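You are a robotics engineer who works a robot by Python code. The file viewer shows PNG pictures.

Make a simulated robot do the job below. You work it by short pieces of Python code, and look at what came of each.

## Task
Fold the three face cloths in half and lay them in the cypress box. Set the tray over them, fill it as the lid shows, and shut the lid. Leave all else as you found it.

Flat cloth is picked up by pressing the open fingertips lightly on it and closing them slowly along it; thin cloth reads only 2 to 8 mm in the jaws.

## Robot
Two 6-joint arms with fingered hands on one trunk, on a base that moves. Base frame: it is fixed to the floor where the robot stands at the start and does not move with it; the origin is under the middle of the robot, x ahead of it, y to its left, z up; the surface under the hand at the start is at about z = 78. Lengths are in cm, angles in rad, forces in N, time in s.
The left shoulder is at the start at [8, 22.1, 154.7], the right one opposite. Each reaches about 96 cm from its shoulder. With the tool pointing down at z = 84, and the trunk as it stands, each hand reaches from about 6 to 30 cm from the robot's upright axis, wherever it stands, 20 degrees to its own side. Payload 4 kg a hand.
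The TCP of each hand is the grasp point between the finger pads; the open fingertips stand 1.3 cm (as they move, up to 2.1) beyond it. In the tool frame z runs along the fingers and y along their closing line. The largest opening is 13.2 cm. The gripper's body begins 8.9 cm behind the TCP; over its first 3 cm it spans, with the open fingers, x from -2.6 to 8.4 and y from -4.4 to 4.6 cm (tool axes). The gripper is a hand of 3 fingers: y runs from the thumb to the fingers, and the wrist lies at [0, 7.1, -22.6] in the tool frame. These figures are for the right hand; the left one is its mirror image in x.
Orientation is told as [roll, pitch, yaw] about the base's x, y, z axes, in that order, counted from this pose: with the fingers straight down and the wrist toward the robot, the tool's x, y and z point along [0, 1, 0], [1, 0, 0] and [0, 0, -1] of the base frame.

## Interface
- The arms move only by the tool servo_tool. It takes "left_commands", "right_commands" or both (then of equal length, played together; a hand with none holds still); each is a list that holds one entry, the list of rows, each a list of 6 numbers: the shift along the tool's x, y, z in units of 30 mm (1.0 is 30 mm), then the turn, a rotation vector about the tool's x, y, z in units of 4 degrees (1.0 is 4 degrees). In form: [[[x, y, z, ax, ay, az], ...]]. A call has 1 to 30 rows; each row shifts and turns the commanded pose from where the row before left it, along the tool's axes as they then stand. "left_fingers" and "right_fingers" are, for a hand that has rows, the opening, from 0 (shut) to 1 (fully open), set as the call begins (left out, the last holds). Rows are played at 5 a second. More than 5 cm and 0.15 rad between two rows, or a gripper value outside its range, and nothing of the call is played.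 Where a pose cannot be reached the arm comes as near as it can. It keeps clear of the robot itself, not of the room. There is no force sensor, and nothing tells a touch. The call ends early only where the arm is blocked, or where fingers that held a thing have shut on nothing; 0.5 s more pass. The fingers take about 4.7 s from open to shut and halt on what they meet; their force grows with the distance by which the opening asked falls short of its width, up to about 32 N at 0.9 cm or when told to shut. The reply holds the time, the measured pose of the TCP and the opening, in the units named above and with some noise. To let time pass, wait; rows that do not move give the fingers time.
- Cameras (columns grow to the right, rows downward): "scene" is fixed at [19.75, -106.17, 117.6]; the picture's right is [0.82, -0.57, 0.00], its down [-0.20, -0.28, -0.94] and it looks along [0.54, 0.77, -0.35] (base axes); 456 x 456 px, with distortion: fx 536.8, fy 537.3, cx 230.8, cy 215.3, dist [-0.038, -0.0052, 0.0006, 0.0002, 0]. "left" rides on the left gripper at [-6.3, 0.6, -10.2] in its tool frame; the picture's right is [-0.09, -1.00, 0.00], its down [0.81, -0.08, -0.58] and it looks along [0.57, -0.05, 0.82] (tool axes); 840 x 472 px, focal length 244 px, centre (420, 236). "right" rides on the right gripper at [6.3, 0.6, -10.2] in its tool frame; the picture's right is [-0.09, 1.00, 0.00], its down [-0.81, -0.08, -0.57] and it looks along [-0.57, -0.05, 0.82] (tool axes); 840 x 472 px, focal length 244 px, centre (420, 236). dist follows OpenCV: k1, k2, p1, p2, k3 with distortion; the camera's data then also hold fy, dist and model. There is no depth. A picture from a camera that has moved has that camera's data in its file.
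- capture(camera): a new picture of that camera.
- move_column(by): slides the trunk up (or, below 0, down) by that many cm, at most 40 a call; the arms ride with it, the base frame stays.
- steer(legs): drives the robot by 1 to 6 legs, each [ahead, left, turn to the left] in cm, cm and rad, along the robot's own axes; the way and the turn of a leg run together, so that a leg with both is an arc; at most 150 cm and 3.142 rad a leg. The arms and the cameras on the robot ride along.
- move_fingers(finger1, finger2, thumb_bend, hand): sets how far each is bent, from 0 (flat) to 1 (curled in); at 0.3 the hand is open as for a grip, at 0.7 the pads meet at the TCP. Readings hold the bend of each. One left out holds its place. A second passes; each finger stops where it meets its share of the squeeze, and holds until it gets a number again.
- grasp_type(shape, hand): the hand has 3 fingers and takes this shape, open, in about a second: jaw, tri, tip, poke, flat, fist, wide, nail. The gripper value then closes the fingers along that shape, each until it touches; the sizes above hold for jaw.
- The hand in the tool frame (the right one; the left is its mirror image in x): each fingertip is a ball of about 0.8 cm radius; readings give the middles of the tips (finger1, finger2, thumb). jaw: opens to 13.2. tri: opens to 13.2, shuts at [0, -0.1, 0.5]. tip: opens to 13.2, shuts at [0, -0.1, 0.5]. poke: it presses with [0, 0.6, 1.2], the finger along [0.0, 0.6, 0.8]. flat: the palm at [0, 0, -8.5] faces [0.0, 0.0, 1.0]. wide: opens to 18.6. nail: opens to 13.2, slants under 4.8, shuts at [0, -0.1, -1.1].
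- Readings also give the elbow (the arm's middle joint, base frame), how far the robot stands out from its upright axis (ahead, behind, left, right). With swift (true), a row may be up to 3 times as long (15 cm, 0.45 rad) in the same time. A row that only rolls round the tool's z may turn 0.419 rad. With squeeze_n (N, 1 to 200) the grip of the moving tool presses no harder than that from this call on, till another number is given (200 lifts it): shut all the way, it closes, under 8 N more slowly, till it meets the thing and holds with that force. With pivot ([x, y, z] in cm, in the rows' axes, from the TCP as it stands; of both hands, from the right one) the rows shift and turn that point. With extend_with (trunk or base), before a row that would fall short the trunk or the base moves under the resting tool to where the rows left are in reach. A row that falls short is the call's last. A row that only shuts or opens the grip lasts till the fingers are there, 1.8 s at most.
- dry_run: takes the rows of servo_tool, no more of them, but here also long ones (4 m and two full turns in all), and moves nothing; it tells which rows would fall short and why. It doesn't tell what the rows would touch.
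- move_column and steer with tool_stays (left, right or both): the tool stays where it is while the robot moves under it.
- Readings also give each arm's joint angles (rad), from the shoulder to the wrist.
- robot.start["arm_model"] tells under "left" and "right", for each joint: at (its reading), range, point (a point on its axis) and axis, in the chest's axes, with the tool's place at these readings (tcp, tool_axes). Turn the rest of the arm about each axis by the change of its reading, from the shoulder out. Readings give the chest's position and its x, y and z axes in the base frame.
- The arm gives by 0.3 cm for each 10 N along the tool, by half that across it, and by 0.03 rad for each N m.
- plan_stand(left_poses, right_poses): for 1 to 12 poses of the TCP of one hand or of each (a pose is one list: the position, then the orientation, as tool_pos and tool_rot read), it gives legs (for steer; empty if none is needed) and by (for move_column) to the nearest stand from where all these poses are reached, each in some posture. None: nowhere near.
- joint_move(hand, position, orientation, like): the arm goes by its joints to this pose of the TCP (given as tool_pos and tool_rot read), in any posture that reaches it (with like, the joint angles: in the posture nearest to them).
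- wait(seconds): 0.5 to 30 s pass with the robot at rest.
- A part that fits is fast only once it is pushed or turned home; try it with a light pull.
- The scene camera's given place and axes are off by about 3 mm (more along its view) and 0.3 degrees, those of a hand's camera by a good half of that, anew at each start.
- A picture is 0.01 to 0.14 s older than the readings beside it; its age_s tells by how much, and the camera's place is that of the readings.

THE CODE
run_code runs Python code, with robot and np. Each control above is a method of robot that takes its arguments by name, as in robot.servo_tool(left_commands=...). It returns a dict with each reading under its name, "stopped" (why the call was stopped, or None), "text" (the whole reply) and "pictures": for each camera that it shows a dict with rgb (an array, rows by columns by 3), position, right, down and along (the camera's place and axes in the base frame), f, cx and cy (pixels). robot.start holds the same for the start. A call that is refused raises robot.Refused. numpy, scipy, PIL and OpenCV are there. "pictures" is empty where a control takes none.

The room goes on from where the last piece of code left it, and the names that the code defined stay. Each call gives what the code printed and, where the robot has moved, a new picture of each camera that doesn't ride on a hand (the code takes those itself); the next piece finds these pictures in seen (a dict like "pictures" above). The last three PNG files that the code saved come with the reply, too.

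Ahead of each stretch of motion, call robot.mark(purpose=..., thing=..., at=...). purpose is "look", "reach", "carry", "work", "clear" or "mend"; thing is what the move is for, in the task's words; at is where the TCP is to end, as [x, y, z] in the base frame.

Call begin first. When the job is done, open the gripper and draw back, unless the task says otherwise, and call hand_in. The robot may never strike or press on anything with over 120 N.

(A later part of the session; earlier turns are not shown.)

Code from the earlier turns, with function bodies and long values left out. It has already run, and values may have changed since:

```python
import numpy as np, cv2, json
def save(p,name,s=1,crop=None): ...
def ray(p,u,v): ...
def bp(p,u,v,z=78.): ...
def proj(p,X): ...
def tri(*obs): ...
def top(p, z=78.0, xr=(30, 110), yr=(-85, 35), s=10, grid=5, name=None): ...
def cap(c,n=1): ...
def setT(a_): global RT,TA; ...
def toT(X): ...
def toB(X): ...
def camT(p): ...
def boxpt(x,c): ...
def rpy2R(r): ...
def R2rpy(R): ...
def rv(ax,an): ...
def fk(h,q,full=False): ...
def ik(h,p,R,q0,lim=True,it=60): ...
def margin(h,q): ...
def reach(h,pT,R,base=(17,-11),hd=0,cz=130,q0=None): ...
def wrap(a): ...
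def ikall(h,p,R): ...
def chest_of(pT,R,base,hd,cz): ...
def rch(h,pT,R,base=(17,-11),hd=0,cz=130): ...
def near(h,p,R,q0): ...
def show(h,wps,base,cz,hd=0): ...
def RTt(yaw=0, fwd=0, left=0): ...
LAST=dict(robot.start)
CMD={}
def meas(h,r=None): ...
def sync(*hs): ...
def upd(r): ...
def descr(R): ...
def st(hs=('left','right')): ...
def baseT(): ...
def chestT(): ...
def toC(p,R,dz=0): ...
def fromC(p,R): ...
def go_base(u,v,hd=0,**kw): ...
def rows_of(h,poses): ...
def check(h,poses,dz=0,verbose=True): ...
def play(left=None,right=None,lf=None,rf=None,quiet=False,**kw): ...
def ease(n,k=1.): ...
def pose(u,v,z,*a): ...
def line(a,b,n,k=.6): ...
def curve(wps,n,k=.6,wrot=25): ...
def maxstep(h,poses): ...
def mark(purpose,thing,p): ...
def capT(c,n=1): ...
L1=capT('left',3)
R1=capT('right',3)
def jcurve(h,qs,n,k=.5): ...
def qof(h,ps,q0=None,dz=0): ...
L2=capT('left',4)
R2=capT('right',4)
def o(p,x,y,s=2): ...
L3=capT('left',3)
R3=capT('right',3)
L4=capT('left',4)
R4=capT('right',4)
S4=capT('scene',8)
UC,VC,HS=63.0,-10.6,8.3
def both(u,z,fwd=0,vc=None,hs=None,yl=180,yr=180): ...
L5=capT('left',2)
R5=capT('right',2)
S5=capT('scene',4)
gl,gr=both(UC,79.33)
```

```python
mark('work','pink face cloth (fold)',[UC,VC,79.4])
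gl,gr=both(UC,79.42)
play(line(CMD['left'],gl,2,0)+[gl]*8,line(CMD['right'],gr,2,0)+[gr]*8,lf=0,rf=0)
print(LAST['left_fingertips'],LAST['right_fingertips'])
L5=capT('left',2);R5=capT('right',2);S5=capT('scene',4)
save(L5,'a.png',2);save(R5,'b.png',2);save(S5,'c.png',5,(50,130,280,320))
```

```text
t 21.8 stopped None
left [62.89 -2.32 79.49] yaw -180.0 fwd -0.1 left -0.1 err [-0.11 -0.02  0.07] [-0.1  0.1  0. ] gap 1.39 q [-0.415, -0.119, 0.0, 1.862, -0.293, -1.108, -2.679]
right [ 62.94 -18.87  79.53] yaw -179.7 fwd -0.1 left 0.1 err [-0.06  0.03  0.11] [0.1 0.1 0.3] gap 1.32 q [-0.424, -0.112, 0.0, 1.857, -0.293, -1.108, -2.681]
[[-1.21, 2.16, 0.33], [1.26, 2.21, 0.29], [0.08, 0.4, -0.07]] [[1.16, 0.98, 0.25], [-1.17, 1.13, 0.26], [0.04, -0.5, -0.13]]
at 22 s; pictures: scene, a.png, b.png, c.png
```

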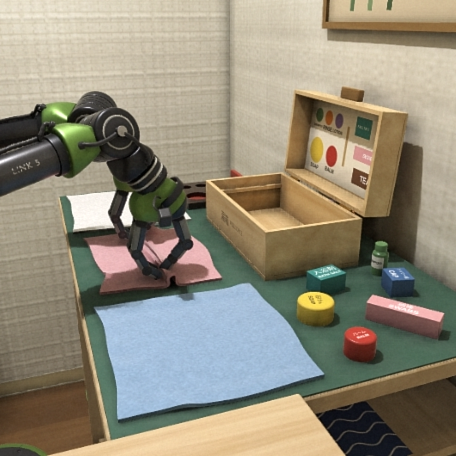

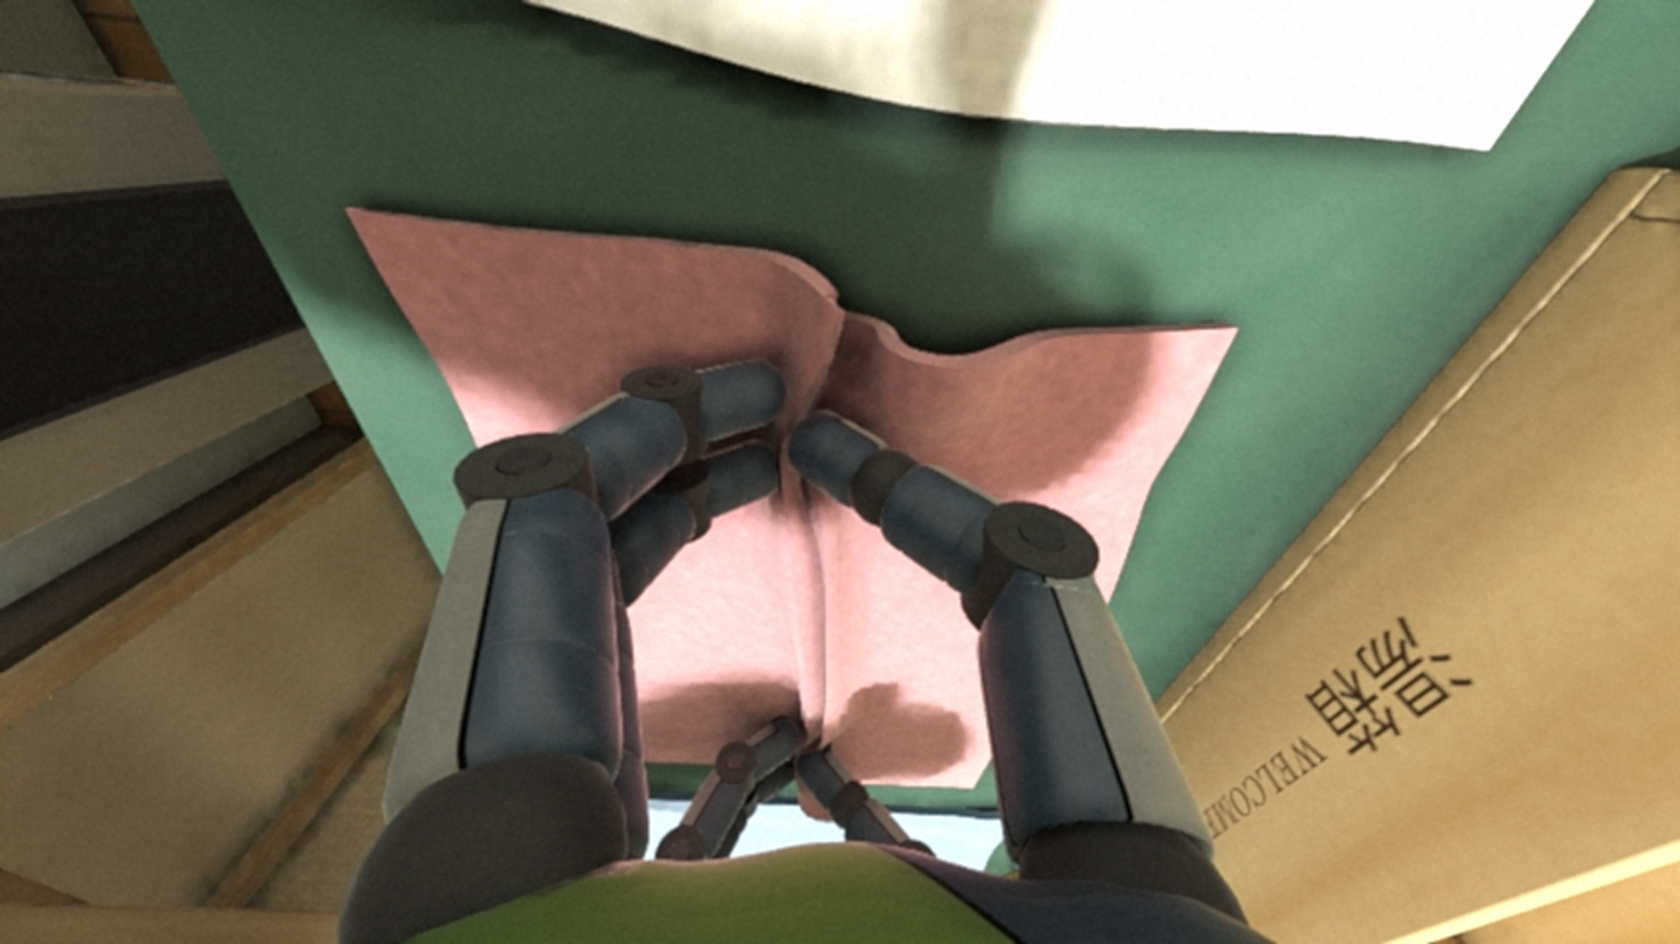

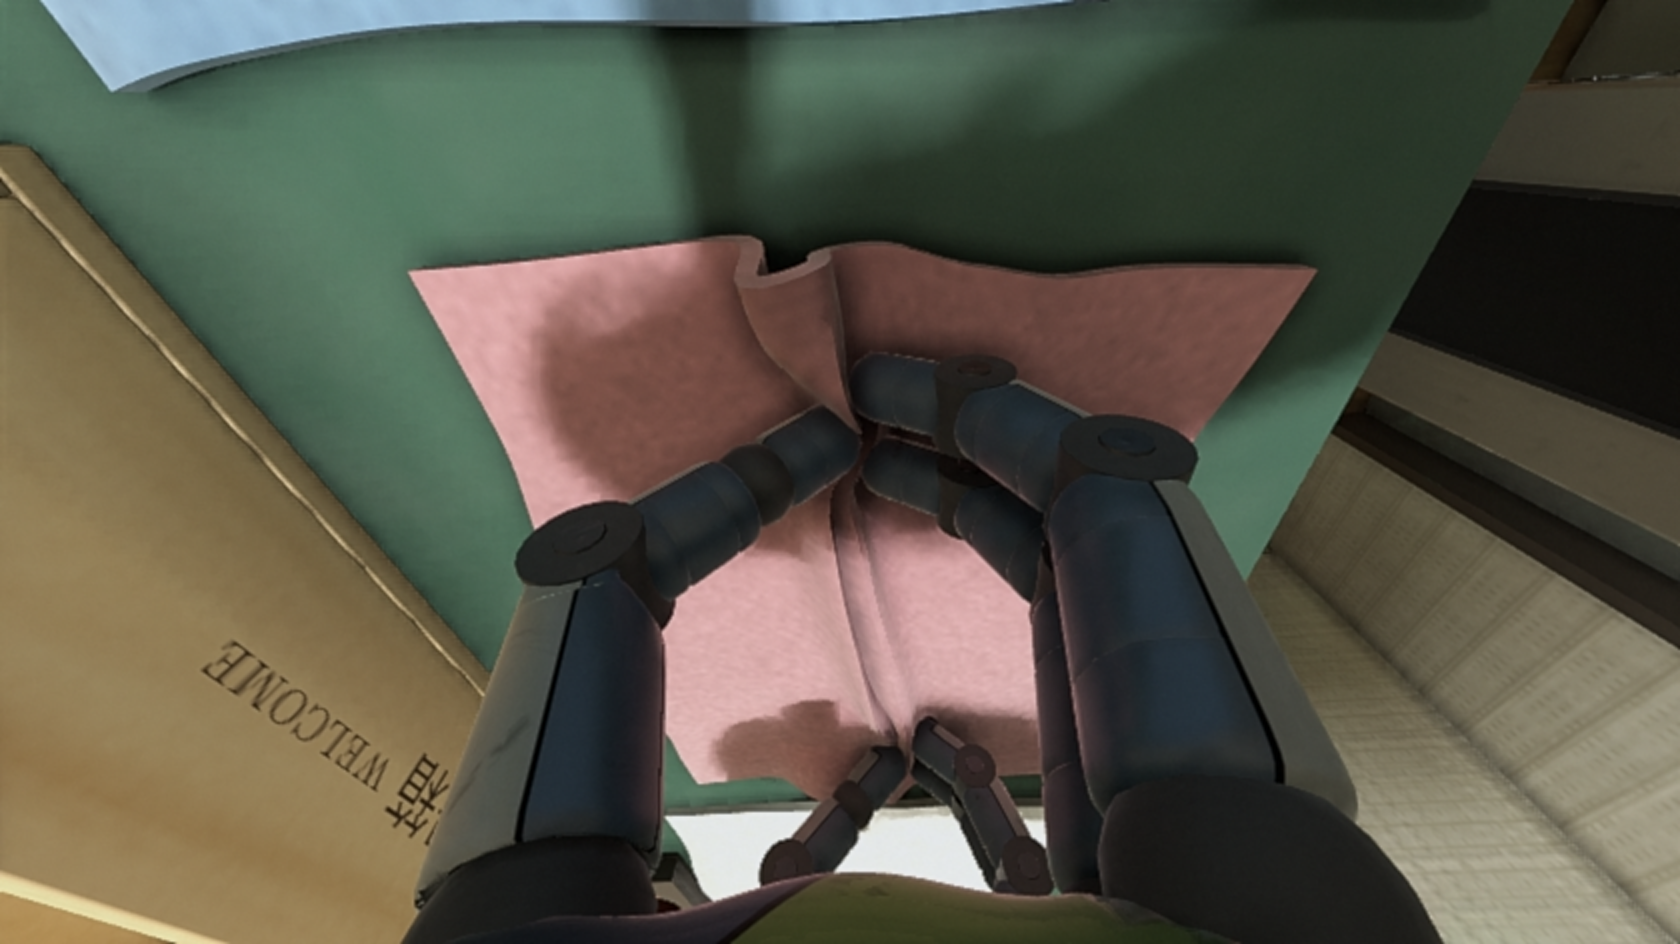

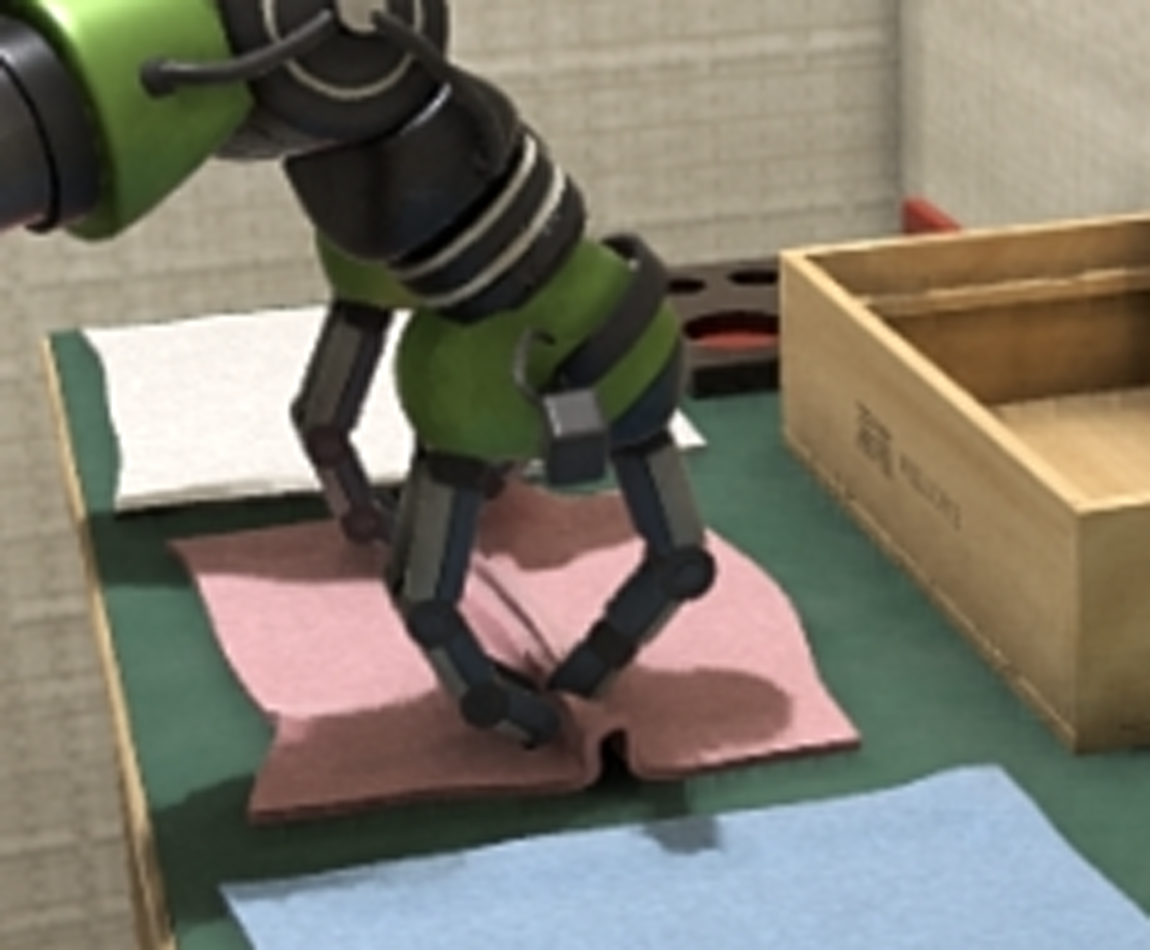

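```python
mark('work','pink face cloth (fold)',[UC+2,VC,96])
gl,gr=both(UC+2,96)
ml,mr=both(UC,86)
play(curve([CMD['left'],ml,gl],16,.9),curve([CMD['right'],mr,gr],16,.9))
print(LAST['left_fingertips'],LAST['right_fingertips'])
L5=capT('left',2);R5=capT('right',2);S5=capT('scene',4)
save(L5,'a.png',2);save(R5,'b.png',2);save(S5,'c.png',5,(50,100,280,320))
```

```text
t 25.7 stopped None
left [65.03 -2.31 95.99] yaw -180.0 fwd 0.1 left -0.1 err [ 0.03 -0.01 -0.01] [-0.1 -0.1  0. ] gap 1.3 q [-0.393, 0.063, 0.0, 2.175, -0.251, -1.574, -2.833]
right [ 65.03 -18.94  95.88] yaw -179.7 fwd -0.2 left -0.0 err [ 0.03 -0.04 -0.12] [-0.   0.2  0.3] gap 1.25 q [-0.401, 0.068, 0.0, 2.166, -0.25, -1.576, -2.834]
[[-1.23, 2.13, 0.25], [1.23, 2.12, 0.34], [0.08, 0.4, -0.07]] [[1.14, 0.95, 0.33], [-1.2, 1.01, 0.34], [0.04, -0.5, -0.13]]
at 26 s; pictures: scene, a.png, b.png, c.png
```

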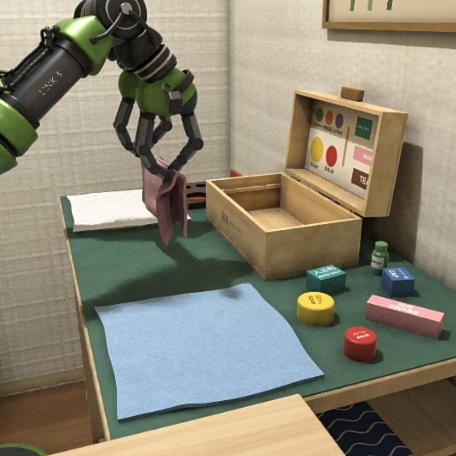

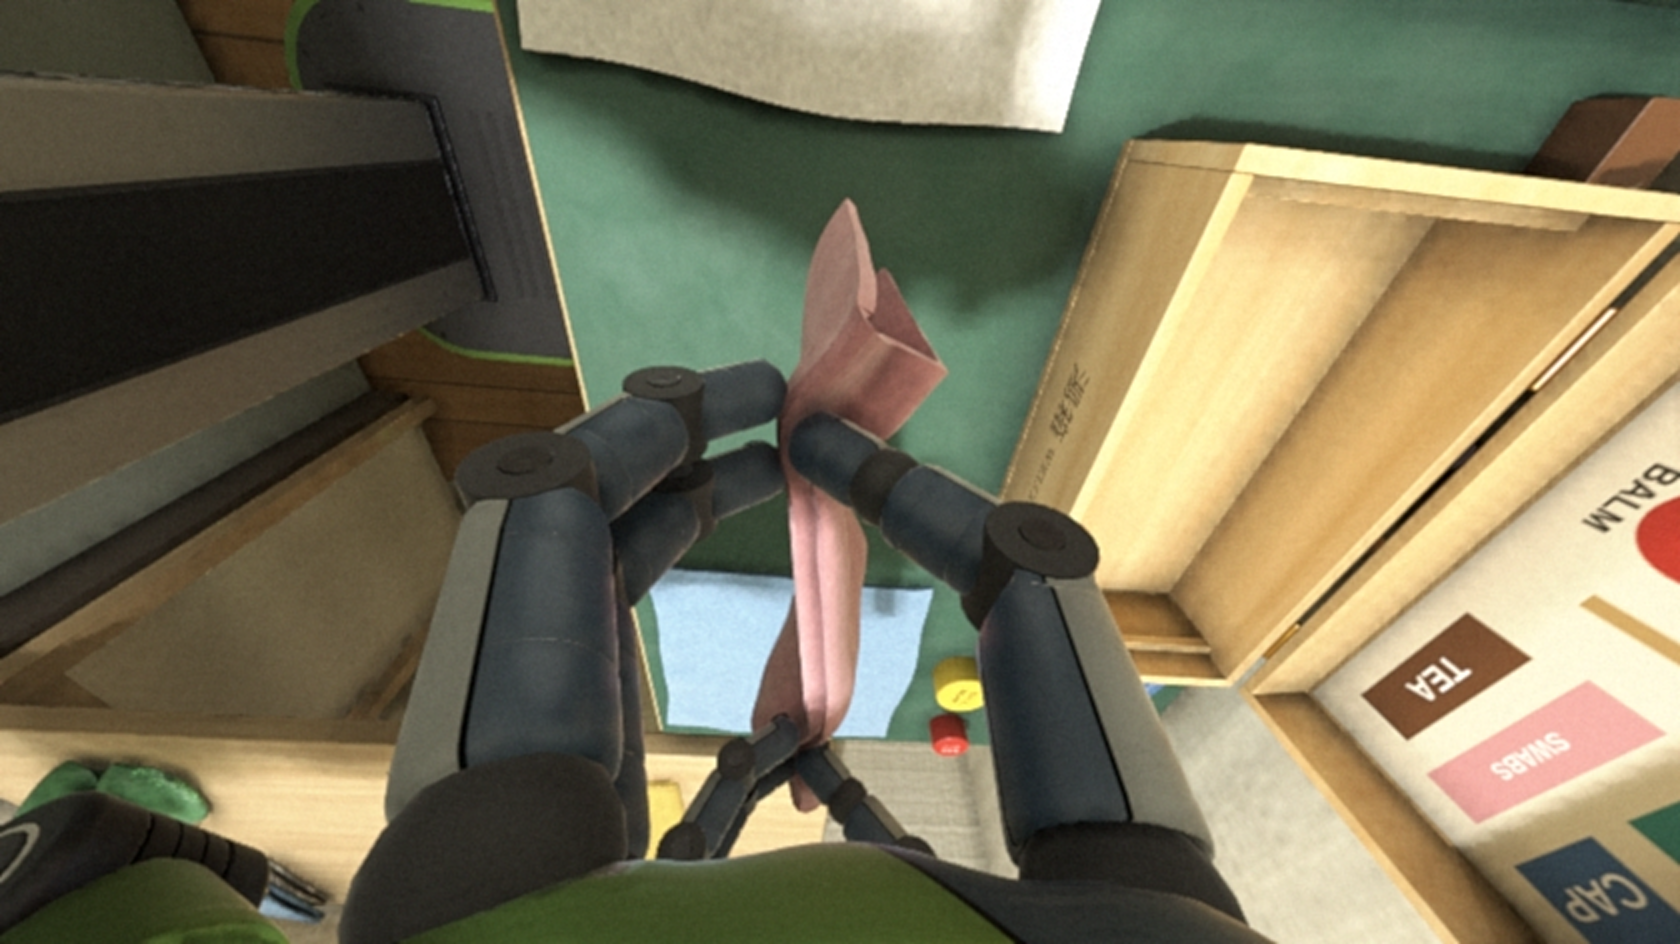

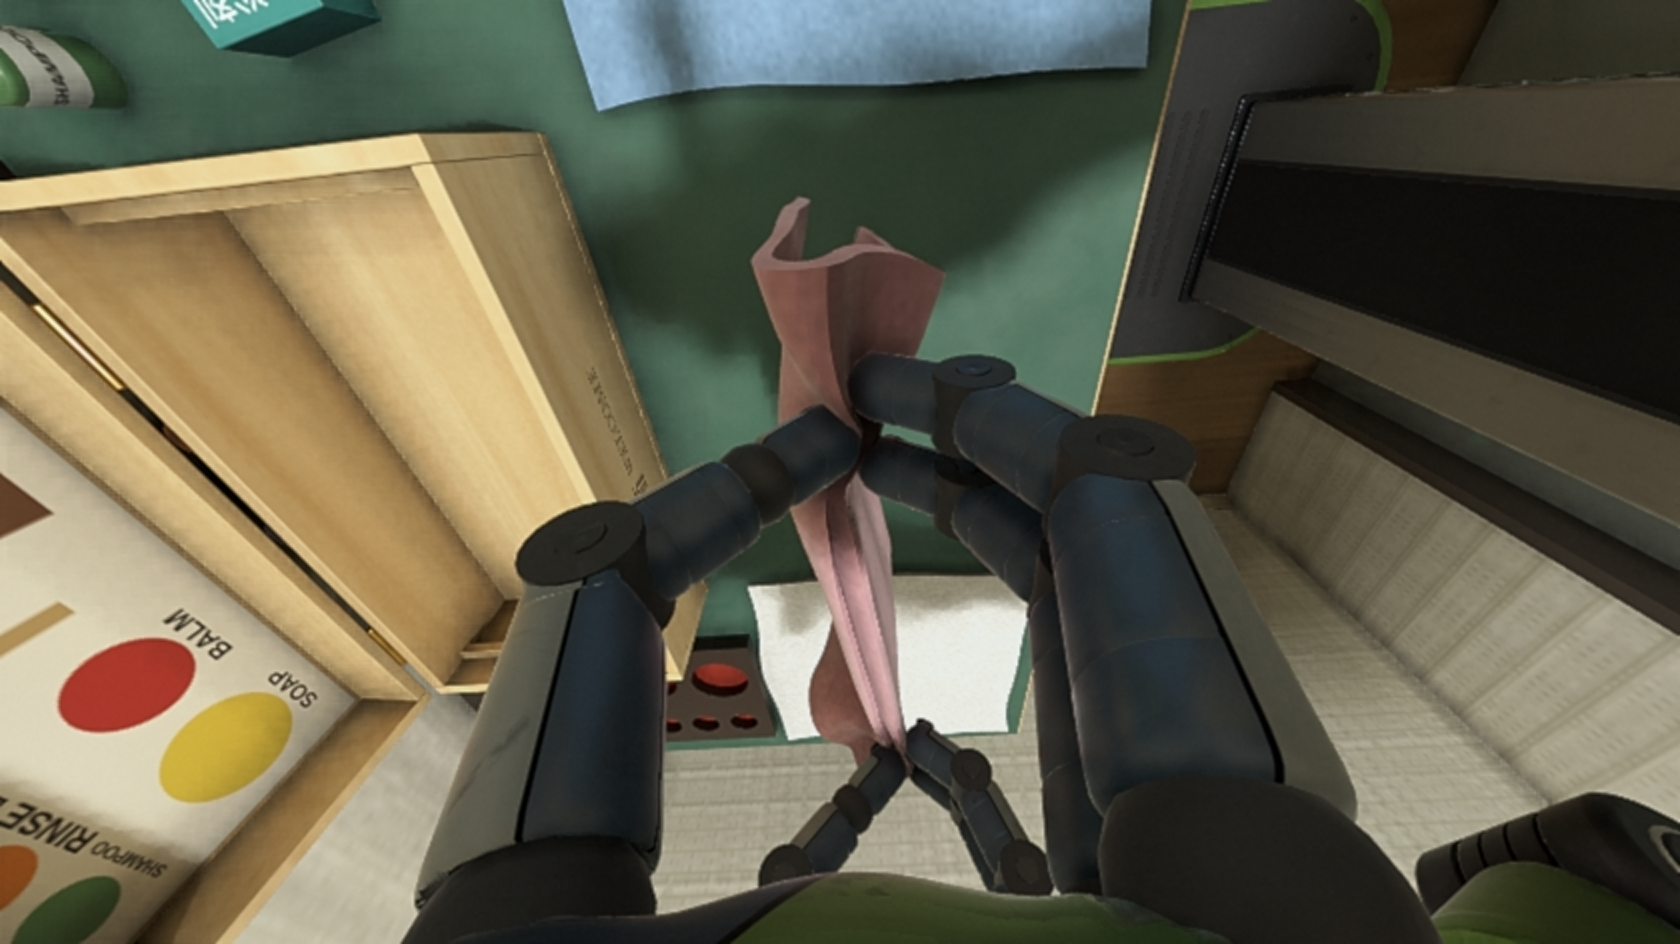

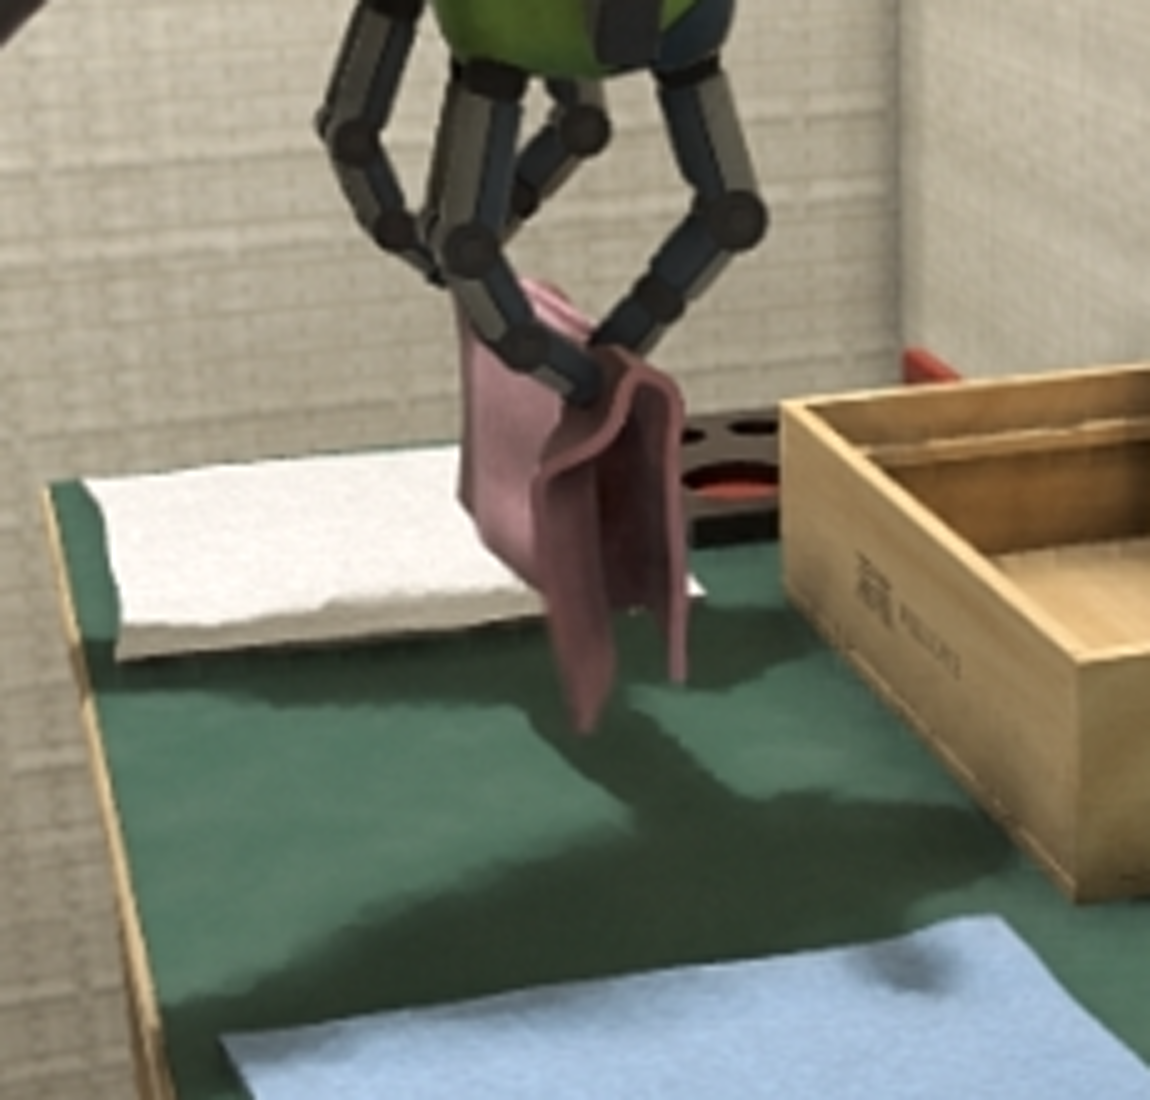

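```python
def oc(p,x,y,s,x0,y0): return (p,x0+(x+.5)/s-.5,y0+(y+.5)/s-.5)
print('near right corner',tri(o(R5,862,229),oc(S5,586,733,5,50,100)))
print('far right corner',tri(o(R5,804,199),oc(S5,678,684,5,50,100)))
print('apex right',tri(o(R5,825,262),oc(S5,640,365,5,50,100)))
print('near left corner',tri(o(L5,849,199),oc(S5,462,497,5,50,100)))
def on_v(p,u_,v_,vv):
    d=ray(p,u_,v_)[0];return p['position']+d*(vv-p['position'][1])/d[1]
p,R=meas('right')
for nm,xy in dict(thumbknuckle=(738,217),thumbknuckle_out=(768,217),thumb2=(655,295),thumbbase=(690,75),palm_far=(735,20),fknuckle=(470,252),fknuckle_out=(440,252),f2=(525,342),fbase=(492,80),ftip=(578,385)).items():
    X=on_v(*oc(S5,*xy,5,50,100),p[1]-(1.9 if nm[0]=='f' else .7));print(nm,(R.T@(X-p)).round(1))
print('box rim',tri(o(L5,1246,144),o(R5,681,679)),tri(o(R5,415,134),o(L4,1040,775)) )
print('box rim FR',tri(o(R5,415,134),o(L2,620,408),o(R4,183,150),o(R3,547,139)))
print('box rim FL',tri(o(L5,1246,144),o(R5,681,679),o(R3,699,565),o(L4,1453,183),o(L3,1125,151)))
print('box rim BL',tri(o(L3,1431,187),o(L2,993,761),o(R5,442,693),o(L1,232,711)))
print('box rim BR',tri(o(R3,237,178),o(L2,636,586),o(L5,1237,688)))
print('box floor BL',tri(o(L2,1001,664),o(R5,503,600),o(R4,424,690)))
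print('box floor BR',tri(o(L2,697,534),o(L5,1169,593)))
print('ledge',tri(o(L5,1212,651),o(L2,660,568)),tri(o(R5,464,657),o(L2,986,721)))
```

```text
near right corner (array([ 63.67, -21.82,  84.33]), array([0.16, 0.16]))
far right corner (array([ 66.  , -23.33,  86.23]), array([0.11, 0.11]))
apex right (array([ 65.09, -23.25,  96.4 ]), array([0.19, 0.19]))
near left corner (array([64.61,  1.85, 84.56]), array([0.43, 0.43]))
thumbknuckle [ 0.7 -4.3 -3.8]
thumbknuckle_out [ 0.7 -5.3 -3.8]
thumb2 [ 0.7 -1.7 -1.6]
thumbbase [ 0.7 -2.9 -8.2]
palm_far [ 0.7 -4.4 -9.8]
fknuckle [ 1.9  4.1 -3.7]
fknuckle_out [ 1.9  5.  -3.7]
f2 [ 1.9  2.6 -0.8]
fbase [ 1.9  3.2 -8.6]
ftip [1.9 1.1 0.6]
box rim (array([78.08,  4.82, 86.67]), array([0.09, 0.09])) (array([ 77.9 , -26.32,  87.  ]), array([0.16, 0.16]))
box rim FR (array([ 78.47, -26.31,  86.39]), array([0.05, 0.1 , 0.07, 0.17]))
box rim FL (array([78.1 ,  4.84, 86.62]), array([0.08, 0.1 , 0.36, 0.23, 0.17]))
box rim BL (array([95.41,  4.7 , 86.73]), array([0.15, 0.16, 0.14, 0.11]))
box rim BR (array([ 96.13, -26.28,  86.41]), array([0.04, 0.04, 0.04]))
box floor BL (array([93.5 ,  3.05, 80.93]), array([0.84, 0.64, 1.1 ]))
box floor BR (array([ 94.54, -24.67,  79.57]), array([0.41, 0.41]))
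ledge (array([ 95.37, -25.4 ,  84.2 ]), array([0.15, 0.15])) (array([94.  ,  3.23, 85.01]), array([0.09, 0.09]))
at 26 s; pictures: none, as the robot has not moved
```

```python
S5=capT('scene',10);L5=capT('left',5);R5=capT('right',5)
save(S5,'a.png',11,(125,145,215,255))
def gam(im,g=.7): return (255*(im/255.)**g).astype(np.uint8)
save(gam(L5['rgb']),'b.png',4,(340,80,520,420));save(gam(R5['rgb']),'c.png',4,(340,80,520,420))
for v in (0,1,2,3): print(v,on_v(*o(L5,883,268),v).round(1),on_v(*o(L5,849,199),v).round(1))
```

```text
0 [66.4 -0.  87.4] [65.5 -0.  66.9]
1 [65.9  1.  92.1] [65.2  1.  76.8]
2 [65.4  2.  96.8] [65.   2.  86.6]
3 [ 64.9   3.  101.5] [64.7  3.  96.5]
at 27 s; pictures: a.png, b.png, c.png
```

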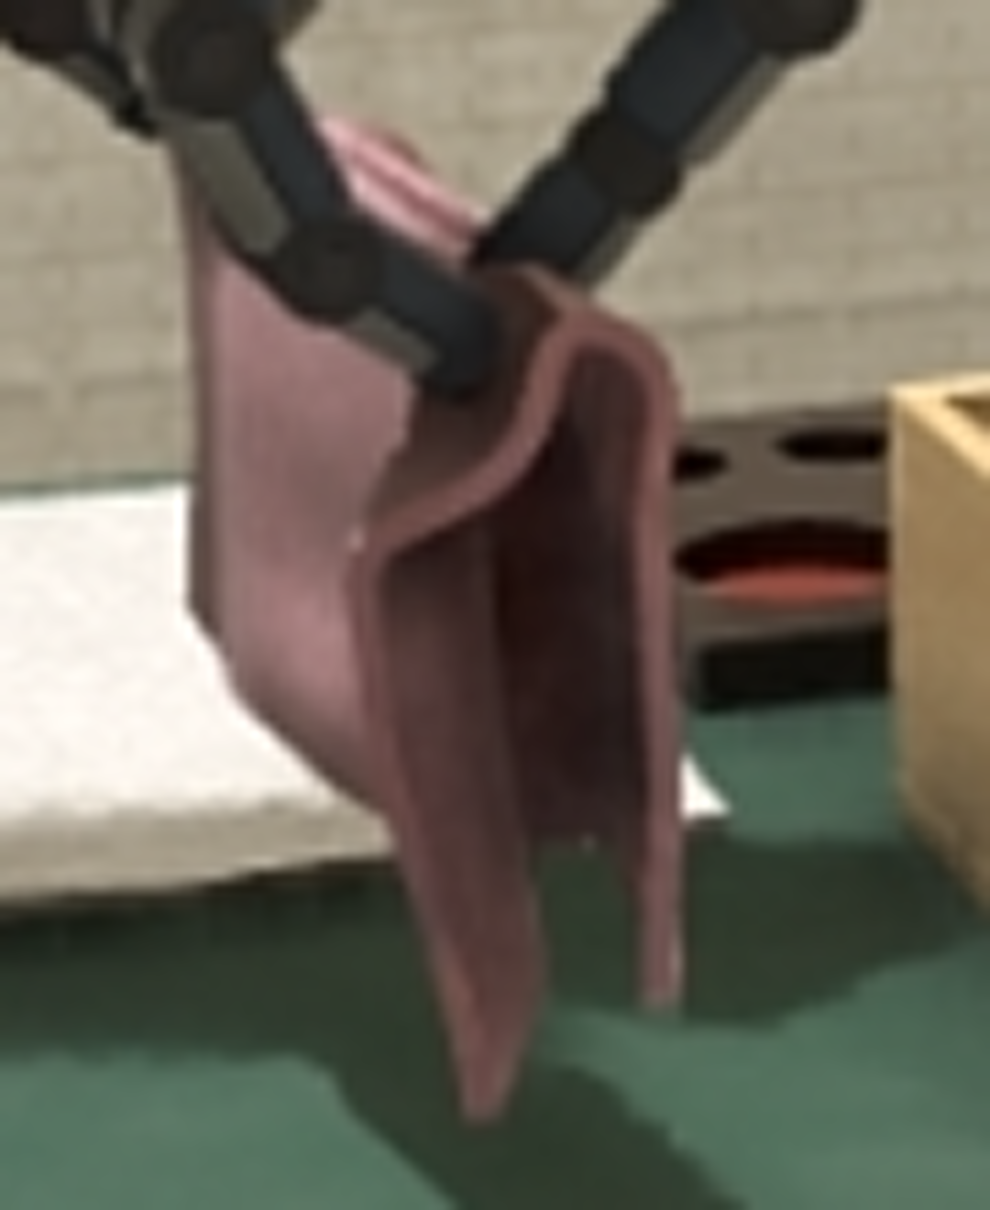

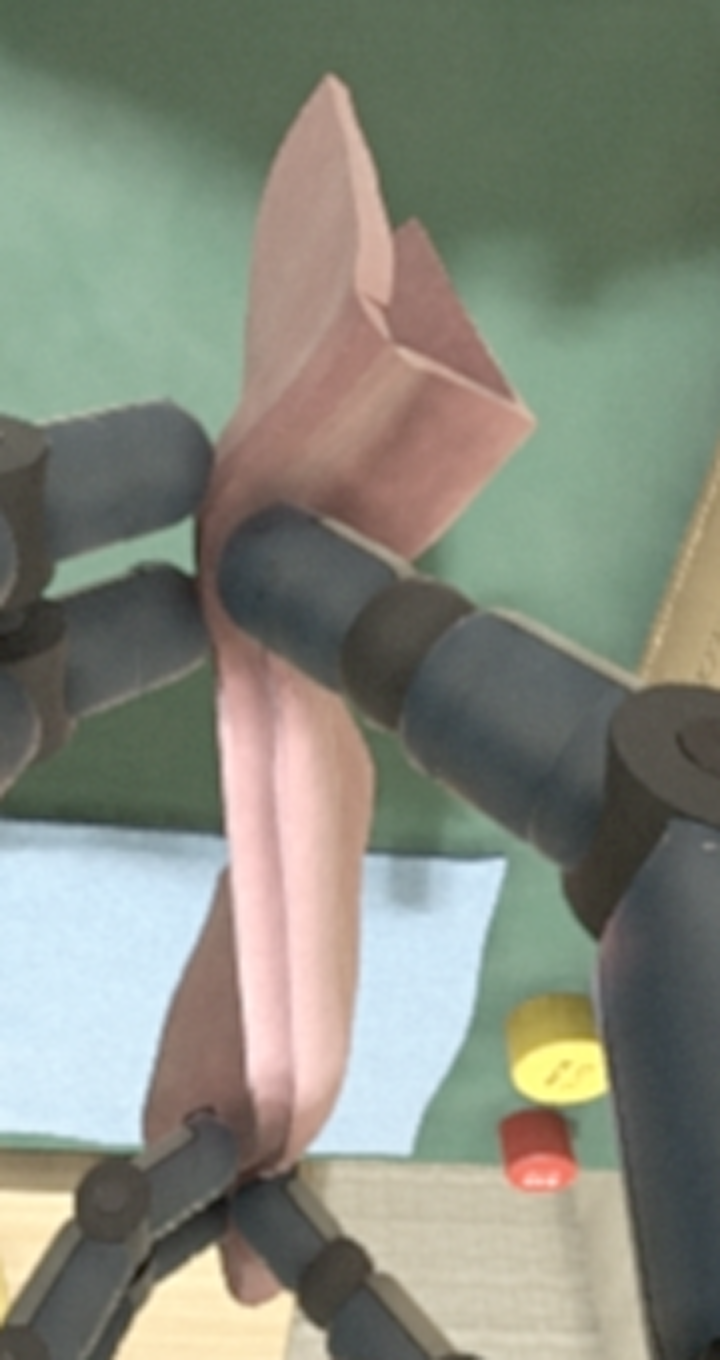

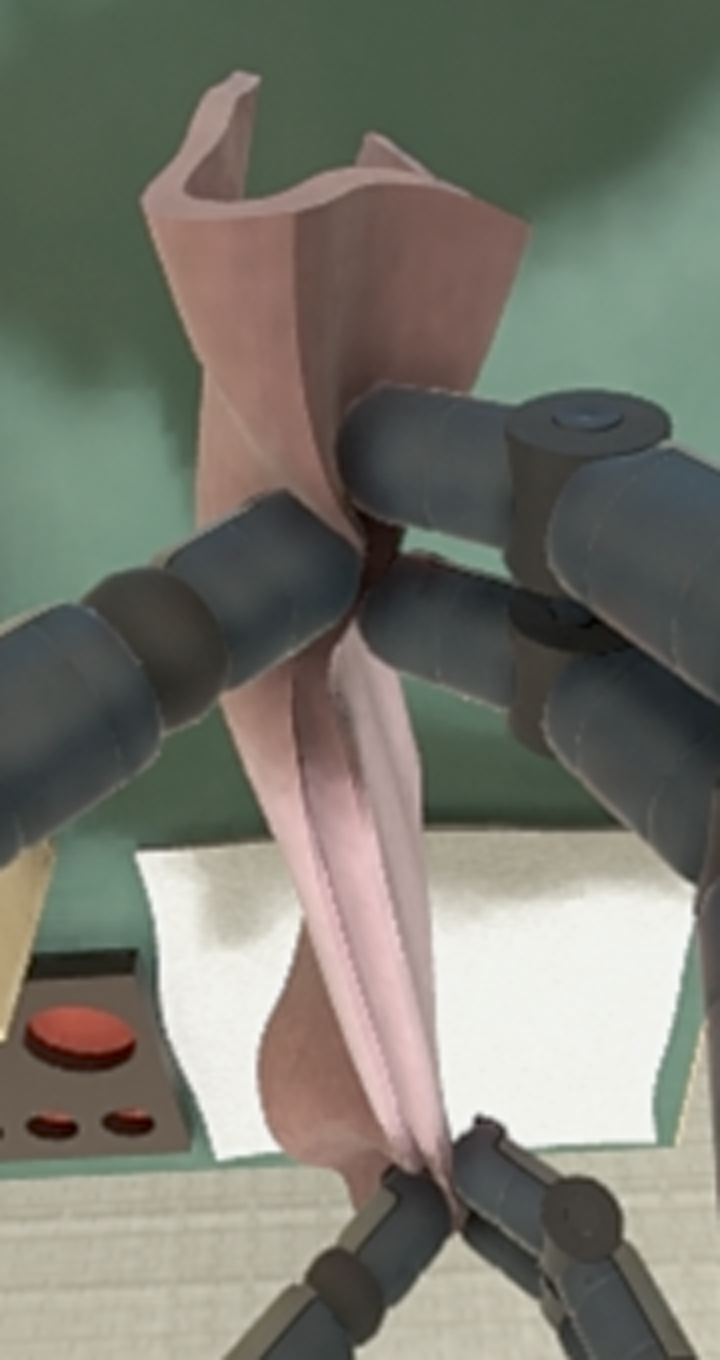

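```python
VB=-10.8
def laypath(z_end=82.8,u_end=90.7,n=26,tilt=15,yl=180,yr=180,dl=0.,dr=0.):
    W=[both(77,95.5,4,VB,None,yl,yr),both(84,91,9,VB,None,yl,yr),both(89,86,13,VB,None,yl,yr),both(u_end,z_end,tilt,VB,None,yl,yr)]
    PL=curve([CMD['left']]+[(w[0][0]+[dl,0,0],w[0][1]) for w in W],n,.8);PR=curve([CMD['right']]+[(w[1][0]+[dr,0,0],w[1][1]) for w in W],n,.8)
    return PL,PR
PL,PR=laypath(dl=0.2)
check('left',PL);check('right',PR);print(maxstep('left',PL))
mark('carry','pink face cloth',[90.7,VB,82.8])
play(PL,PR)
L6=capT('left',2);R6=capT('right',2);S6=capT('scene',4)
save(L6,'a.png',2);save(R6,'b.png',2);save(S6,'c.png',5,(170,80,420,300))
```

```text
left n 26 min margin 0.13 max step 0.06 end q [-0.26  0.49  0.    1.09 -0.35 -0.66 -2.71]
right n 26 min margin 0.12 max step 0.06 end q [-0.25  0.48  0.    1.1  -0.34 -0.66 -2.73]
(np.float64(1.78), np.float64(0.018))
t 32.8 stopped None
left [91.02 -2.53 82.84] yaw 179.9 fwd 14.9 left -0.0 err [ 0.12 -0.03  0.04] [ 0.   0.1 -0.1] gap 1.3 q [-0.253, 0.473, 0.0, 1.122, -0.337, -0.677, -2.728]
right [ 90.76 -18.99  82.67] yaw -179.6 fwd 14.8 left 0.3 err [ 0.06  0.11 -0.13] [0.2 0.2 0.5] gap 1.22 q [-0.255, 0.468, 0.0, 1.127, -0.323, -0.674, -2.74]
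at 33 s; pictures: scene, a.png, b.png, c.png
```

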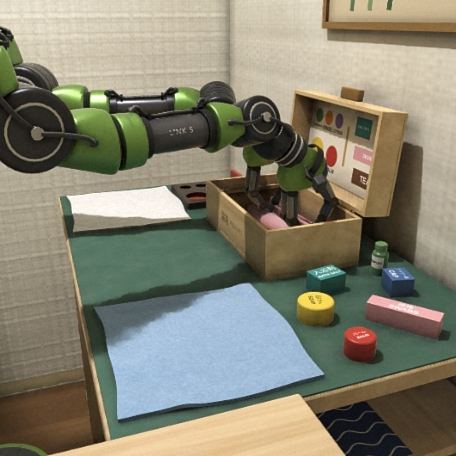

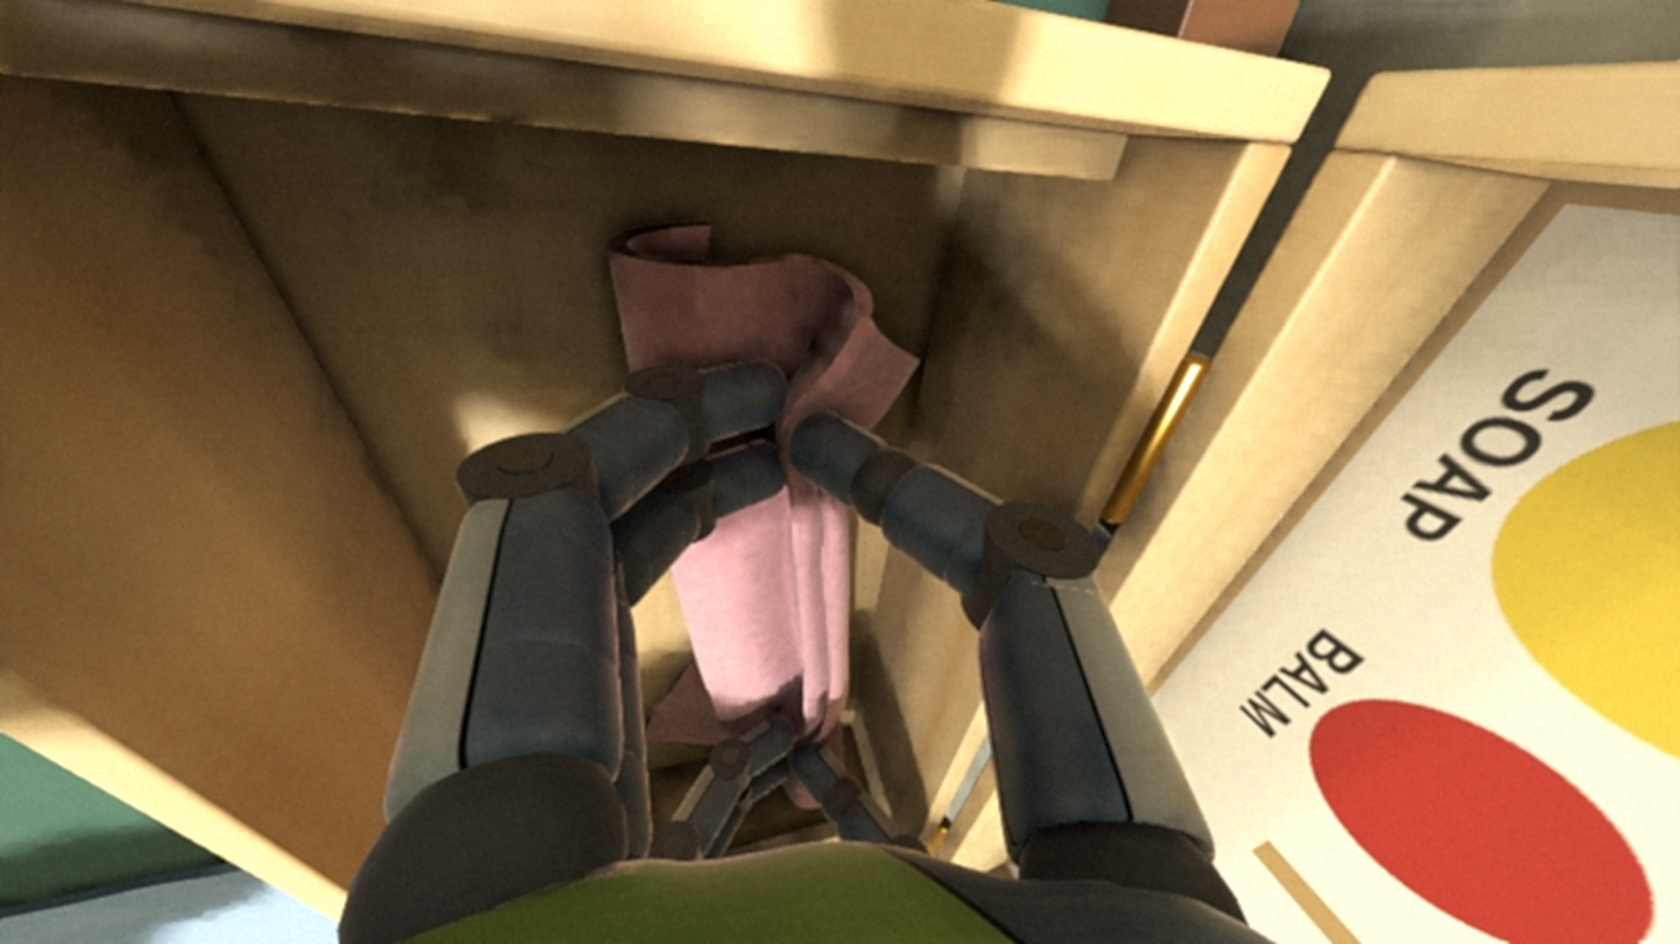

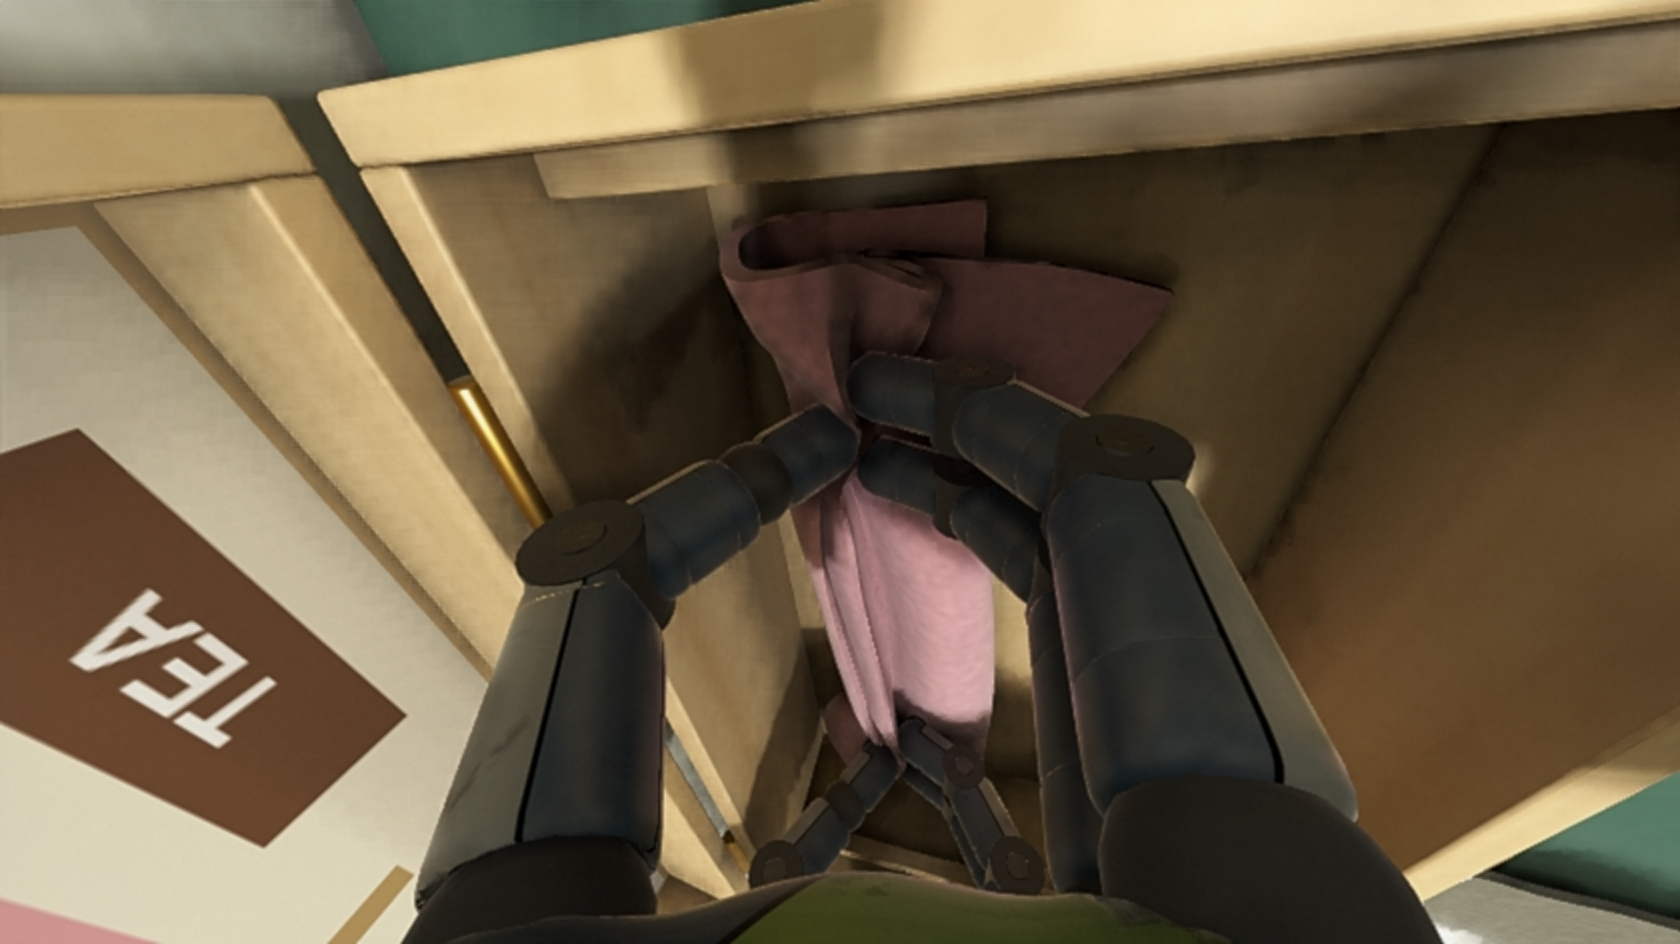

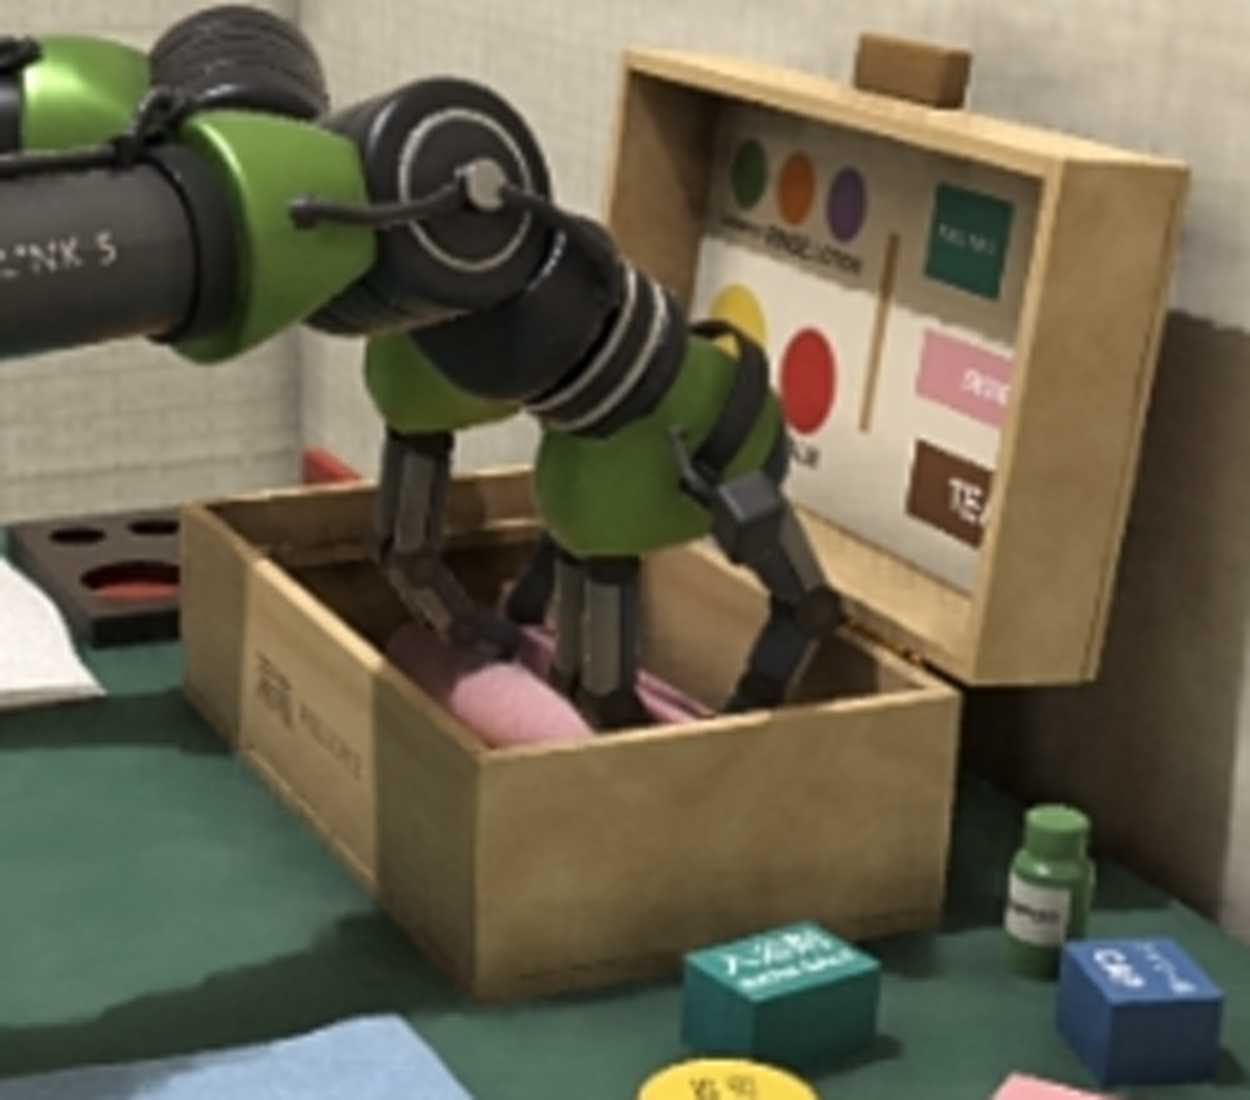

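```python
def on_u(p,u_,v_,uu):
    d=ray(p,u_,v_)[0];return p['position']+d*(uu-p['position'][0])/d[0]
def line_plane(p,a,b):
    n=np.cross(ray(*o(p,*a))[0],ray(*o(p,*b))[0]);n/=np.linalg.norm(n);return n,n@p['position']
print('front floor L',on_u(*o(L6,178,97),79.0),on_u(*o(L6,435,570),79.1))
print('front floor R',on_u(*o(R6,1503,126),79.2),on_u(*o(R6,1250,578),79.1))
print('front floor, earlier: R3 back',on_u(*o(R3,385,197),95.1),on_u(*o(R5,225,212),95.1),on_u(*o(L5,1437,220),94.7), on_u(*o(L4,1594,262),94.7))
print('rim inner BL',bp(*o(L6,1245,143),86.55),'outer',bp(*o(L6,1330,70),86.55),'rim inner BR',bp(*o(R6,403,167),86.55),'outer',bp(*o(R6,319,94),86.55))
print('ledge BL',tri(o(L6,1113,180),o(L5,1580,232)),tri(o(L6,1113,180),o(R5,464,657)),'ledge BR',tri(o(R6,552,198),o(R5,78,225)),tri(o(R6,552,198),o(L5,1212,651)))
```

```text
front floor L [79.          3.09663299 78.52934632] [79.1        -9.07404177 78.77624573]
front floor R [ 79.2        -24.33682518  79.4928515 ] [ 79.1        -13.02684962  79.5195091 ]
front floor, earlier: R3 back [ 95.1        -24.53171528  78.52911129] [ 95.1        -24.55162172  78.90379612] [94.7         3.04504209 78.92367641] [94.7         2.81819622 78.7553459 ]
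rim inner BL [94.84572     4.07082228 86.55      ] outer [95.6379943   4.89209865 86.55      ] rim inner BR [ 95.12628144 -25.38769741  86.55      ] outer [ 95.88388688 -26.22561401  86.55      ]
ledge BL (array([95.07,  3.41, 84.19]), array([0.04, 0.04])) (array([94.34,  3.49, 84.95]), array([0.06, 0.06])) ledge BR (array([ 94.51, -24.78,  84.85]), array([0.01, 0.01])) (array([ 94.74, -24.78,  84.52]), array([0.06, 0.06]))
at 33 s; pictures: none, as the robot has not moved
```

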